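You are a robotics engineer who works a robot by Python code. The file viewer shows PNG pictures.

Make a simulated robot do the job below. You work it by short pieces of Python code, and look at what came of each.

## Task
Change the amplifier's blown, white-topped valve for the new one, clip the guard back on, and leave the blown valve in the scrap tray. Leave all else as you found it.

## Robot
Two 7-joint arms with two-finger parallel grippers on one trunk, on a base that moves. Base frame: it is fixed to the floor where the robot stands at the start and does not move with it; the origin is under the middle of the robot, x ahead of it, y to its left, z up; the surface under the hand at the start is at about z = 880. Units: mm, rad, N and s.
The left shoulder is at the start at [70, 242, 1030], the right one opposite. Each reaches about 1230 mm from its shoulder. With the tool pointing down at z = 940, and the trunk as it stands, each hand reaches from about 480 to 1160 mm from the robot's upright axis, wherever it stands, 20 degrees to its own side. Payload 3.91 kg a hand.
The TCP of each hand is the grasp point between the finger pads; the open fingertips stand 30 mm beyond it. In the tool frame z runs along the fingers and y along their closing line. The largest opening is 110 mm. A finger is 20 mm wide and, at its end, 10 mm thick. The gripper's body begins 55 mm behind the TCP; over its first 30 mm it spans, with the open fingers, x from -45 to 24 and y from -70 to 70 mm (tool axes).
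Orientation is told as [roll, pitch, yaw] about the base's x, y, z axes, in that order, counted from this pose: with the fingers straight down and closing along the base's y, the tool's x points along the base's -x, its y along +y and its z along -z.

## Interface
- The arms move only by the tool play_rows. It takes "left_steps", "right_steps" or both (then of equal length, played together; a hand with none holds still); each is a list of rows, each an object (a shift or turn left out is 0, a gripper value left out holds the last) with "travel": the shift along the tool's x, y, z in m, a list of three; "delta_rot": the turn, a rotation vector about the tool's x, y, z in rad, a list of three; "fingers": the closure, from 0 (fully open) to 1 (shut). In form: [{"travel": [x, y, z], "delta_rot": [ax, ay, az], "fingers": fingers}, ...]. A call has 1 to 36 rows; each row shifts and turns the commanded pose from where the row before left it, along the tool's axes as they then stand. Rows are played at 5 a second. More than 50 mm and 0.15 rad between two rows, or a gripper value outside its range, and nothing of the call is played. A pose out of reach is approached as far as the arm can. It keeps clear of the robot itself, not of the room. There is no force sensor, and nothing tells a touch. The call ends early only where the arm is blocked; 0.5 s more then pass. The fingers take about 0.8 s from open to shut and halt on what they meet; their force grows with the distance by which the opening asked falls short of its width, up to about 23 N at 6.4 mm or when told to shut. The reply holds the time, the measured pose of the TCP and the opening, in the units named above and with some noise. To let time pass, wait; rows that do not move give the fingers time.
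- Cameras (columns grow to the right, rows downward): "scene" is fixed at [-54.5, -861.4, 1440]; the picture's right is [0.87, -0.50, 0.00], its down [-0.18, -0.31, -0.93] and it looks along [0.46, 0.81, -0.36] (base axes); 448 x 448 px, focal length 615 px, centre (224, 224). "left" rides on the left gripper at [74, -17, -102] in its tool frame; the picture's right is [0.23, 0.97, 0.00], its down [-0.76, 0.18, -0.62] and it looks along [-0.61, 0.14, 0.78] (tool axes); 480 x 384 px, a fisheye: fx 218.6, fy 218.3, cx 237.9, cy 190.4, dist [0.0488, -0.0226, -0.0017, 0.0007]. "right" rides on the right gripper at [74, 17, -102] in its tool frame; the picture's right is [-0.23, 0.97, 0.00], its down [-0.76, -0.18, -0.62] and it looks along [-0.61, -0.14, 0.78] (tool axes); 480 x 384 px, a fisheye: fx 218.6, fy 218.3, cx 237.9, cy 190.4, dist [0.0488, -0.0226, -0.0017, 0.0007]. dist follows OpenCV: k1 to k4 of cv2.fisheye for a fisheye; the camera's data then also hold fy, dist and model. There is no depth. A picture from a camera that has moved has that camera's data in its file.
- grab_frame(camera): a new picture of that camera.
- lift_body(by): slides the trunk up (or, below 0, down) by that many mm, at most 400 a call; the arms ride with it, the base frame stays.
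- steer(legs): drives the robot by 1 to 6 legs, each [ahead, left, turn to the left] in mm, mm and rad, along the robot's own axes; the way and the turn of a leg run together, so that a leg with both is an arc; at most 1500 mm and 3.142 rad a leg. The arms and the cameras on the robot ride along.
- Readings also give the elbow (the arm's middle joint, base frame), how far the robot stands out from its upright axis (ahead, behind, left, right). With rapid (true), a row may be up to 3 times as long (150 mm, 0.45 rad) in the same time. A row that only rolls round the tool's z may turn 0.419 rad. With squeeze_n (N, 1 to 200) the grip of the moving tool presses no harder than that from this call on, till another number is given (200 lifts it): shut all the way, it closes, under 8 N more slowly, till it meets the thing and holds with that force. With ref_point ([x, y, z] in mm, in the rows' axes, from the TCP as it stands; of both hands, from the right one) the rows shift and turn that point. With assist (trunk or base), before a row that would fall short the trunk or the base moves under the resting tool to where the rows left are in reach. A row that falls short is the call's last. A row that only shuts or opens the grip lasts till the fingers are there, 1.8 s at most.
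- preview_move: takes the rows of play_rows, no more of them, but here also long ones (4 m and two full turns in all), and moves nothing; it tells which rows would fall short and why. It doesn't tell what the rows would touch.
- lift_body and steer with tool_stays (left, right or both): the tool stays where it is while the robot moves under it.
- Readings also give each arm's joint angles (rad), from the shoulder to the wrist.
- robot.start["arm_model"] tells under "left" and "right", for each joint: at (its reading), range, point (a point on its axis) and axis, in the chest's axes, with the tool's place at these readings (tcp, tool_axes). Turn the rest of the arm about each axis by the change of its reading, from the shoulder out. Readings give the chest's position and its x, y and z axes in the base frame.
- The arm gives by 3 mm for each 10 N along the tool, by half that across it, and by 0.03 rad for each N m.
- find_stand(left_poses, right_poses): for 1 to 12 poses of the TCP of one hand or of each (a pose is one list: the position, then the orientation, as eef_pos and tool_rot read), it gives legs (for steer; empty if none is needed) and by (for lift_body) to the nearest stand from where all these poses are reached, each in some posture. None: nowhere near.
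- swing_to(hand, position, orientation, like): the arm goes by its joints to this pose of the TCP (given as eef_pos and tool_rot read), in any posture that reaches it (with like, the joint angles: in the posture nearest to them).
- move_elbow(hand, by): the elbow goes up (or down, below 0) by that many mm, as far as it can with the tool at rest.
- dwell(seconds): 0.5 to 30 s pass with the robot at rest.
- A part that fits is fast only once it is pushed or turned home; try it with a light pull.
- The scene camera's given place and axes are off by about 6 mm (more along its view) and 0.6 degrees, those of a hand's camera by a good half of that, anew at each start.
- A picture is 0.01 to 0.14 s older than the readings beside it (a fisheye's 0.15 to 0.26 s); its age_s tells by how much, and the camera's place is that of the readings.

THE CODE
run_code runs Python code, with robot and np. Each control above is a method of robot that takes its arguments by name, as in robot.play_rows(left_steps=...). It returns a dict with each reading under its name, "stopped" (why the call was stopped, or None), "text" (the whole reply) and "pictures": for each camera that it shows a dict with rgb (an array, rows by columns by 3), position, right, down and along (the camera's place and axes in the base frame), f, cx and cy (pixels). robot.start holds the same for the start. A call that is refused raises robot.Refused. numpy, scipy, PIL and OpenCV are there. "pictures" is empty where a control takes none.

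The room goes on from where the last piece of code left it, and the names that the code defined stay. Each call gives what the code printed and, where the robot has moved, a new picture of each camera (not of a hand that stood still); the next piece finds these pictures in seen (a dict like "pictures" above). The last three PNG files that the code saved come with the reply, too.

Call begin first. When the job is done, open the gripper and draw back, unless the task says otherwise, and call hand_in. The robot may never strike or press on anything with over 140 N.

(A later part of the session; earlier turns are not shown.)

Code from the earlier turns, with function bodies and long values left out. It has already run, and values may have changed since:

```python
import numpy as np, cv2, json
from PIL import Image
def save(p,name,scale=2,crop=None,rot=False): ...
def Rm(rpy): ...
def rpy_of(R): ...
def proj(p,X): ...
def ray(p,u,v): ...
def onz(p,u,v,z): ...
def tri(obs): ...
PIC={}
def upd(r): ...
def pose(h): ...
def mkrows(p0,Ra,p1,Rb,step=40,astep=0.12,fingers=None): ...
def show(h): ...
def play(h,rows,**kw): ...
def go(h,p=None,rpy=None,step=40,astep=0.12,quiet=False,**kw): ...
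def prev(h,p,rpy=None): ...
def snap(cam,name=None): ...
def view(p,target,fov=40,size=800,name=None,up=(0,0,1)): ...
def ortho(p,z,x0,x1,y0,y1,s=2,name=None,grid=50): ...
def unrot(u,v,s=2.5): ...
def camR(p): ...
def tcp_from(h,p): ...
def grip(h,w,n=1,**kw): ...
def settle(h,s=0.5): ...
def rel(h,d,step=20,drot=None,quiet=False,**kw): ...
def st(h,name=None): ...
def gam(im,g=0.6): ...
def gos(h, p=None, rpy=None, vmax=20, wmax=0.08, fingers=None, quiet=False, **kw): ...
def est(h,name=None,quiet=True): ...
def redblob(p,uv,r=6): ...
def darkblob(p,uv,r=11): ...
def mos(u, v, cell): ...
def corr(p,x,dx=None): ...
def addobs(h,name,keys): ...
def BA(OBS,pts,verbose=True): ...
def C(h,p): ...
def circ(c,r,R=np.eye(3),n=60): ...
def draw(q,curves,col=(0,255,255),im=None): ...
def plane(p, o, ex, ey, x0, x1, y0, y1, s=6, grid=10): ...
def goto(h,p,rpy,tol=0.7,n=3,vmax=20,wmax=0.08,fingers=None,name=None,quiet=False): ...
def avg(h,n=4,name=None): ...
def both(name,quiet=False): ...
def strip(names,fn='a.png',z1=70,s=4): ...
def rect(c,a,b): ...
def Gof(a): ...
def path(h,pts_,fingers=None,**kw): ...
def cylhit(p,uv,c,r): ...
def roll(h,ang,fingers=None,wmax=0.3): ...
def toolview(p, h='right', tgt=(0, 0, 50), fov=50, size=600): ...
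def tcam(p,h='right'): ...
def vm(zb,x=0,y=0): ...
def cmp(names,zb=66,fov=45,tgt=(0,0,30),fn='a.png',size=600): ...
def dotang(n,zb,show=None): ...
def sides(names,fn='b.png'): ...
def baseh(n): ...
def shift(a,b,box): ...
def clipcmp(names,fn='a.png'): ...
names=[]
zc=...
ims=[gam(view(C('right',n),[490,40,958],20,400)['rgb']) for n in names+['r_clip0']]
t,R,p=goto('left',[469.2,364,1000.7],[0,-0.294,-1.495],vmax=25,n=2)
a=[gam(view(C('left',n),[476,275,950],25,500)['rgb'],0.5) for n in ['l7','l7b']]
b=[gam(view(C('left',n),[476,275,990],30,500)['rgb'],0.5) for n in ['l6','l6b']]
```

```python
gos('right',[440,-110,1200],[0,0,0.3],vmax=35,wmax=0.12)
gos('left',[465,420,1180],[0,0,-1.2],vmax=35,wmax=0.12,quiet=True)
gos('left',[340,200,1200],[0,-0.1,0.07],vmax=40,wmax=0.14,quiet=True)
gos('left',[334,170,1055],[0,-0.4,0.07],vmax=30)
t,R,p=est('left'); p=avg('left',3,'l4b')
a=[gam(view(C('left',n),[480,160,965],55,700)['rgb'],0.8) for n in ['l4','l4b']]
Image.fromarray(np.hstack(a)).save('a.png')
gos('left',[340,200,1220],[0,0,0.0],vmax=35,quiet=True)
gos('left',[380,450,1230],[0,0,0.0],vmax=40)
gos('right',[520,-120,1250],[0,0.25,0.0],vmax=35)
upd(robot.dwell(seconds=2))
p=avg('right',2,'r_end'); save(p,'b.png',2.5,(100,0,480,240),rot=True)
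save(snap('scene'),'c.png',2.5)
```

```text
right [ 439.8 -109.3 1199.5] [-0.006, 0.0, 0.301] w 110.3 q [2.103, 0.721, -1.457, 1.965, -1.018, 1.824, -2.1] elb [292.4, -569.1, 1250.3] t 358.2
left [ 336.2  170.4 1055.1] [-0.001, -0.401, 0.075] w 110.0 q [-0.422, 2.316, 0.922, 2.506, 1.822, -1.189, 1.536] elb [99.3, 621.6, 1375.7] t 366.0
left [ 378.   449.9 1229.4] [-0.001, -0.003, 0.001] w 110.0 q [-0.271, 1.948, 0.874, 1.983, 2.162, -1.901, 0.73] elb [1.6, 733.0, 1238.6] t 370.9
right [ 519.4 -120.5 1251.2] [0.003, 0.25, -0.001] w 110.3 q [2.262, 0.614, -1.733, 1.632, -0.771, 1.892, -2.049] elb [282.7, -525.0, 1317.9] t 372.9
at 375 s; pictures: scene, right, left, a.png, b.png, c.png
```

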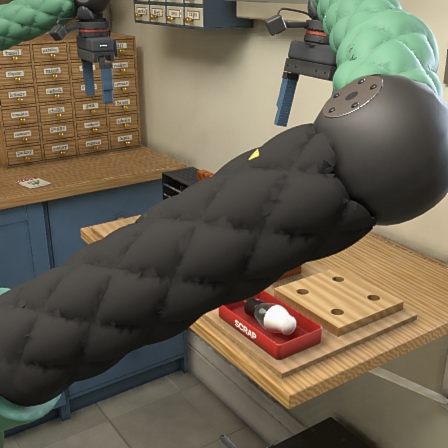

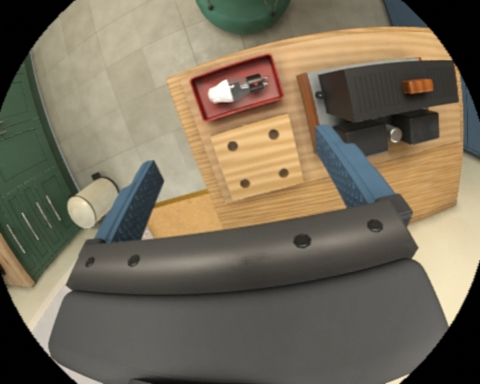

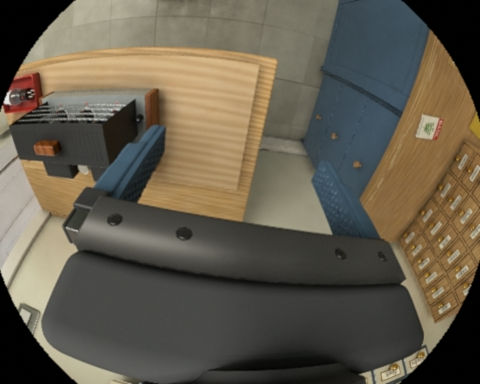

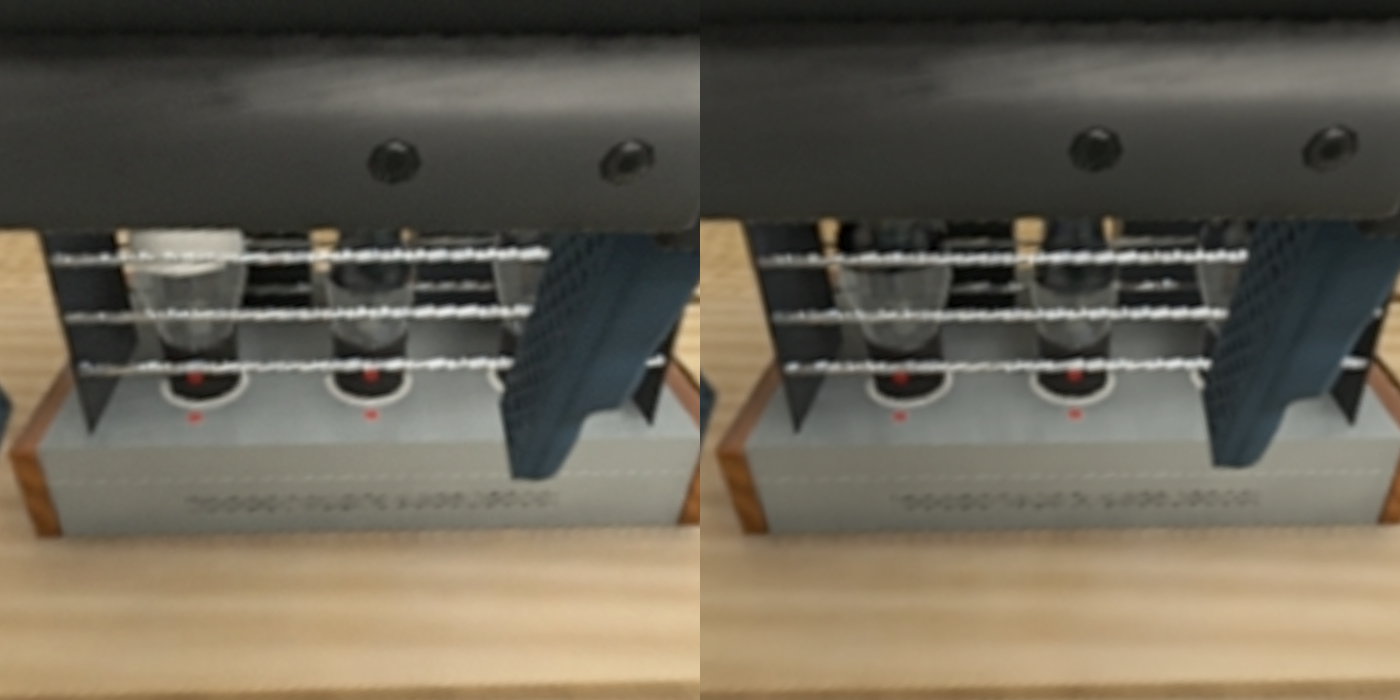

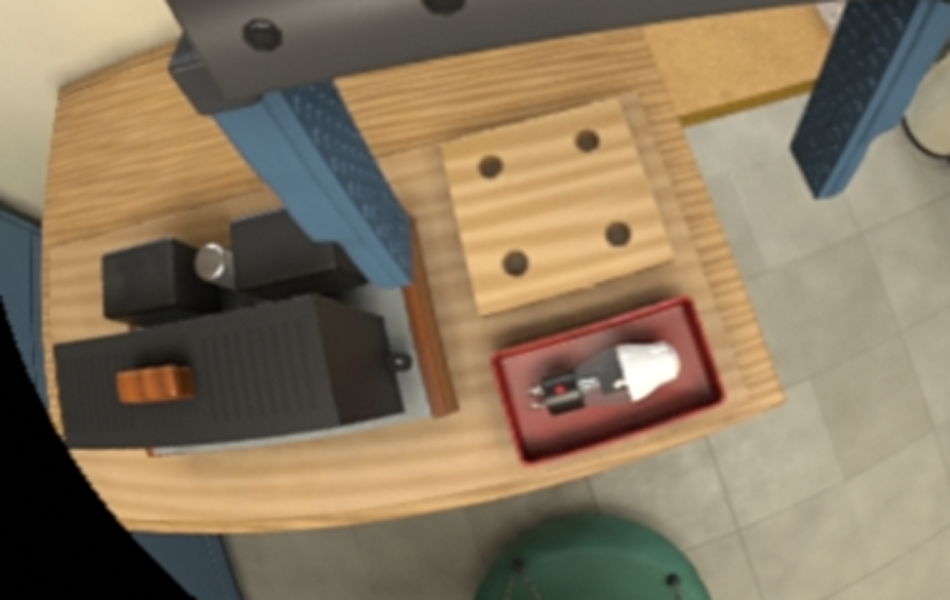

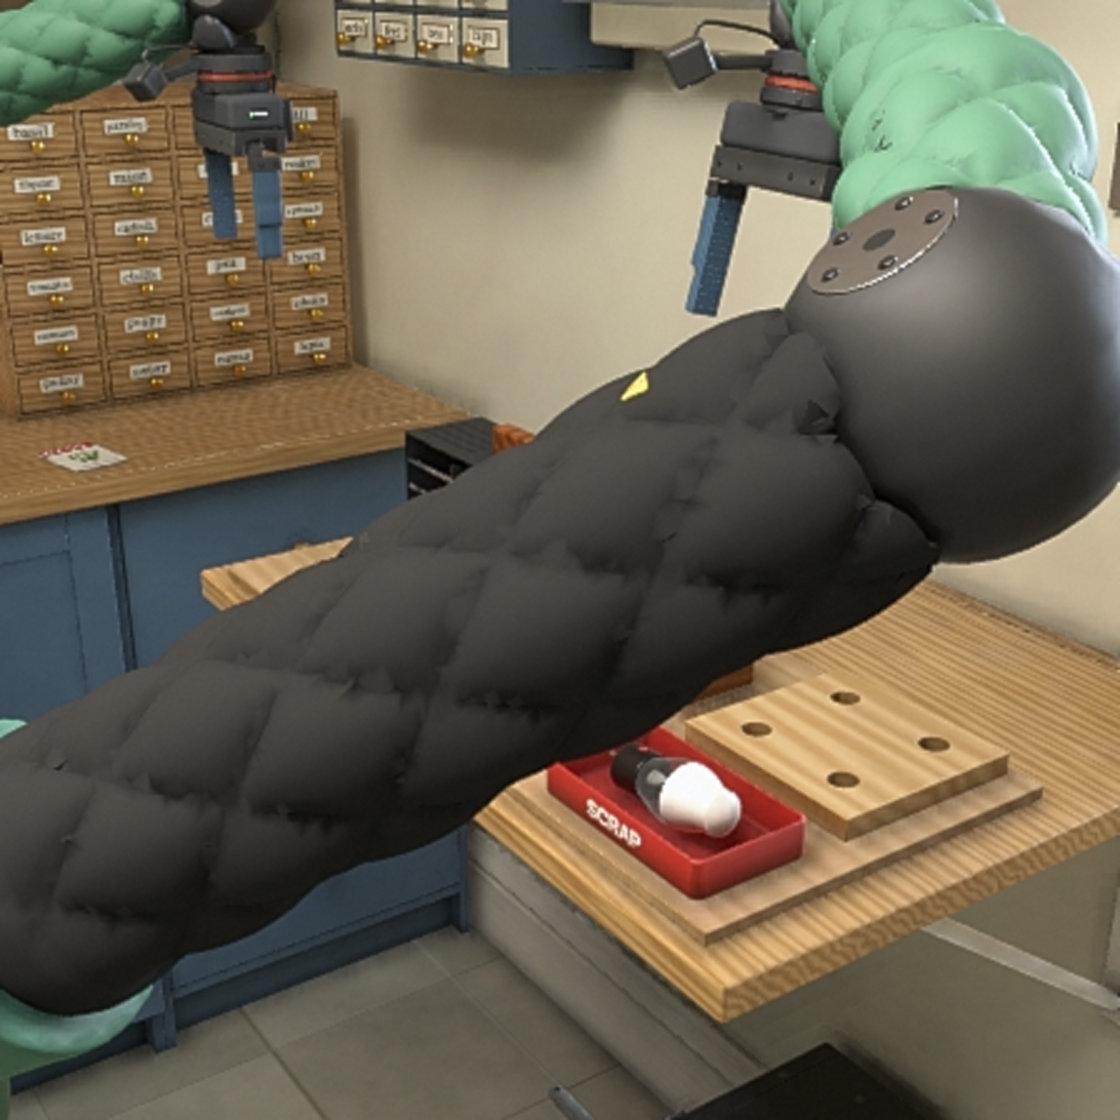

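Request:
hand_in()

```text
Handed in.
```

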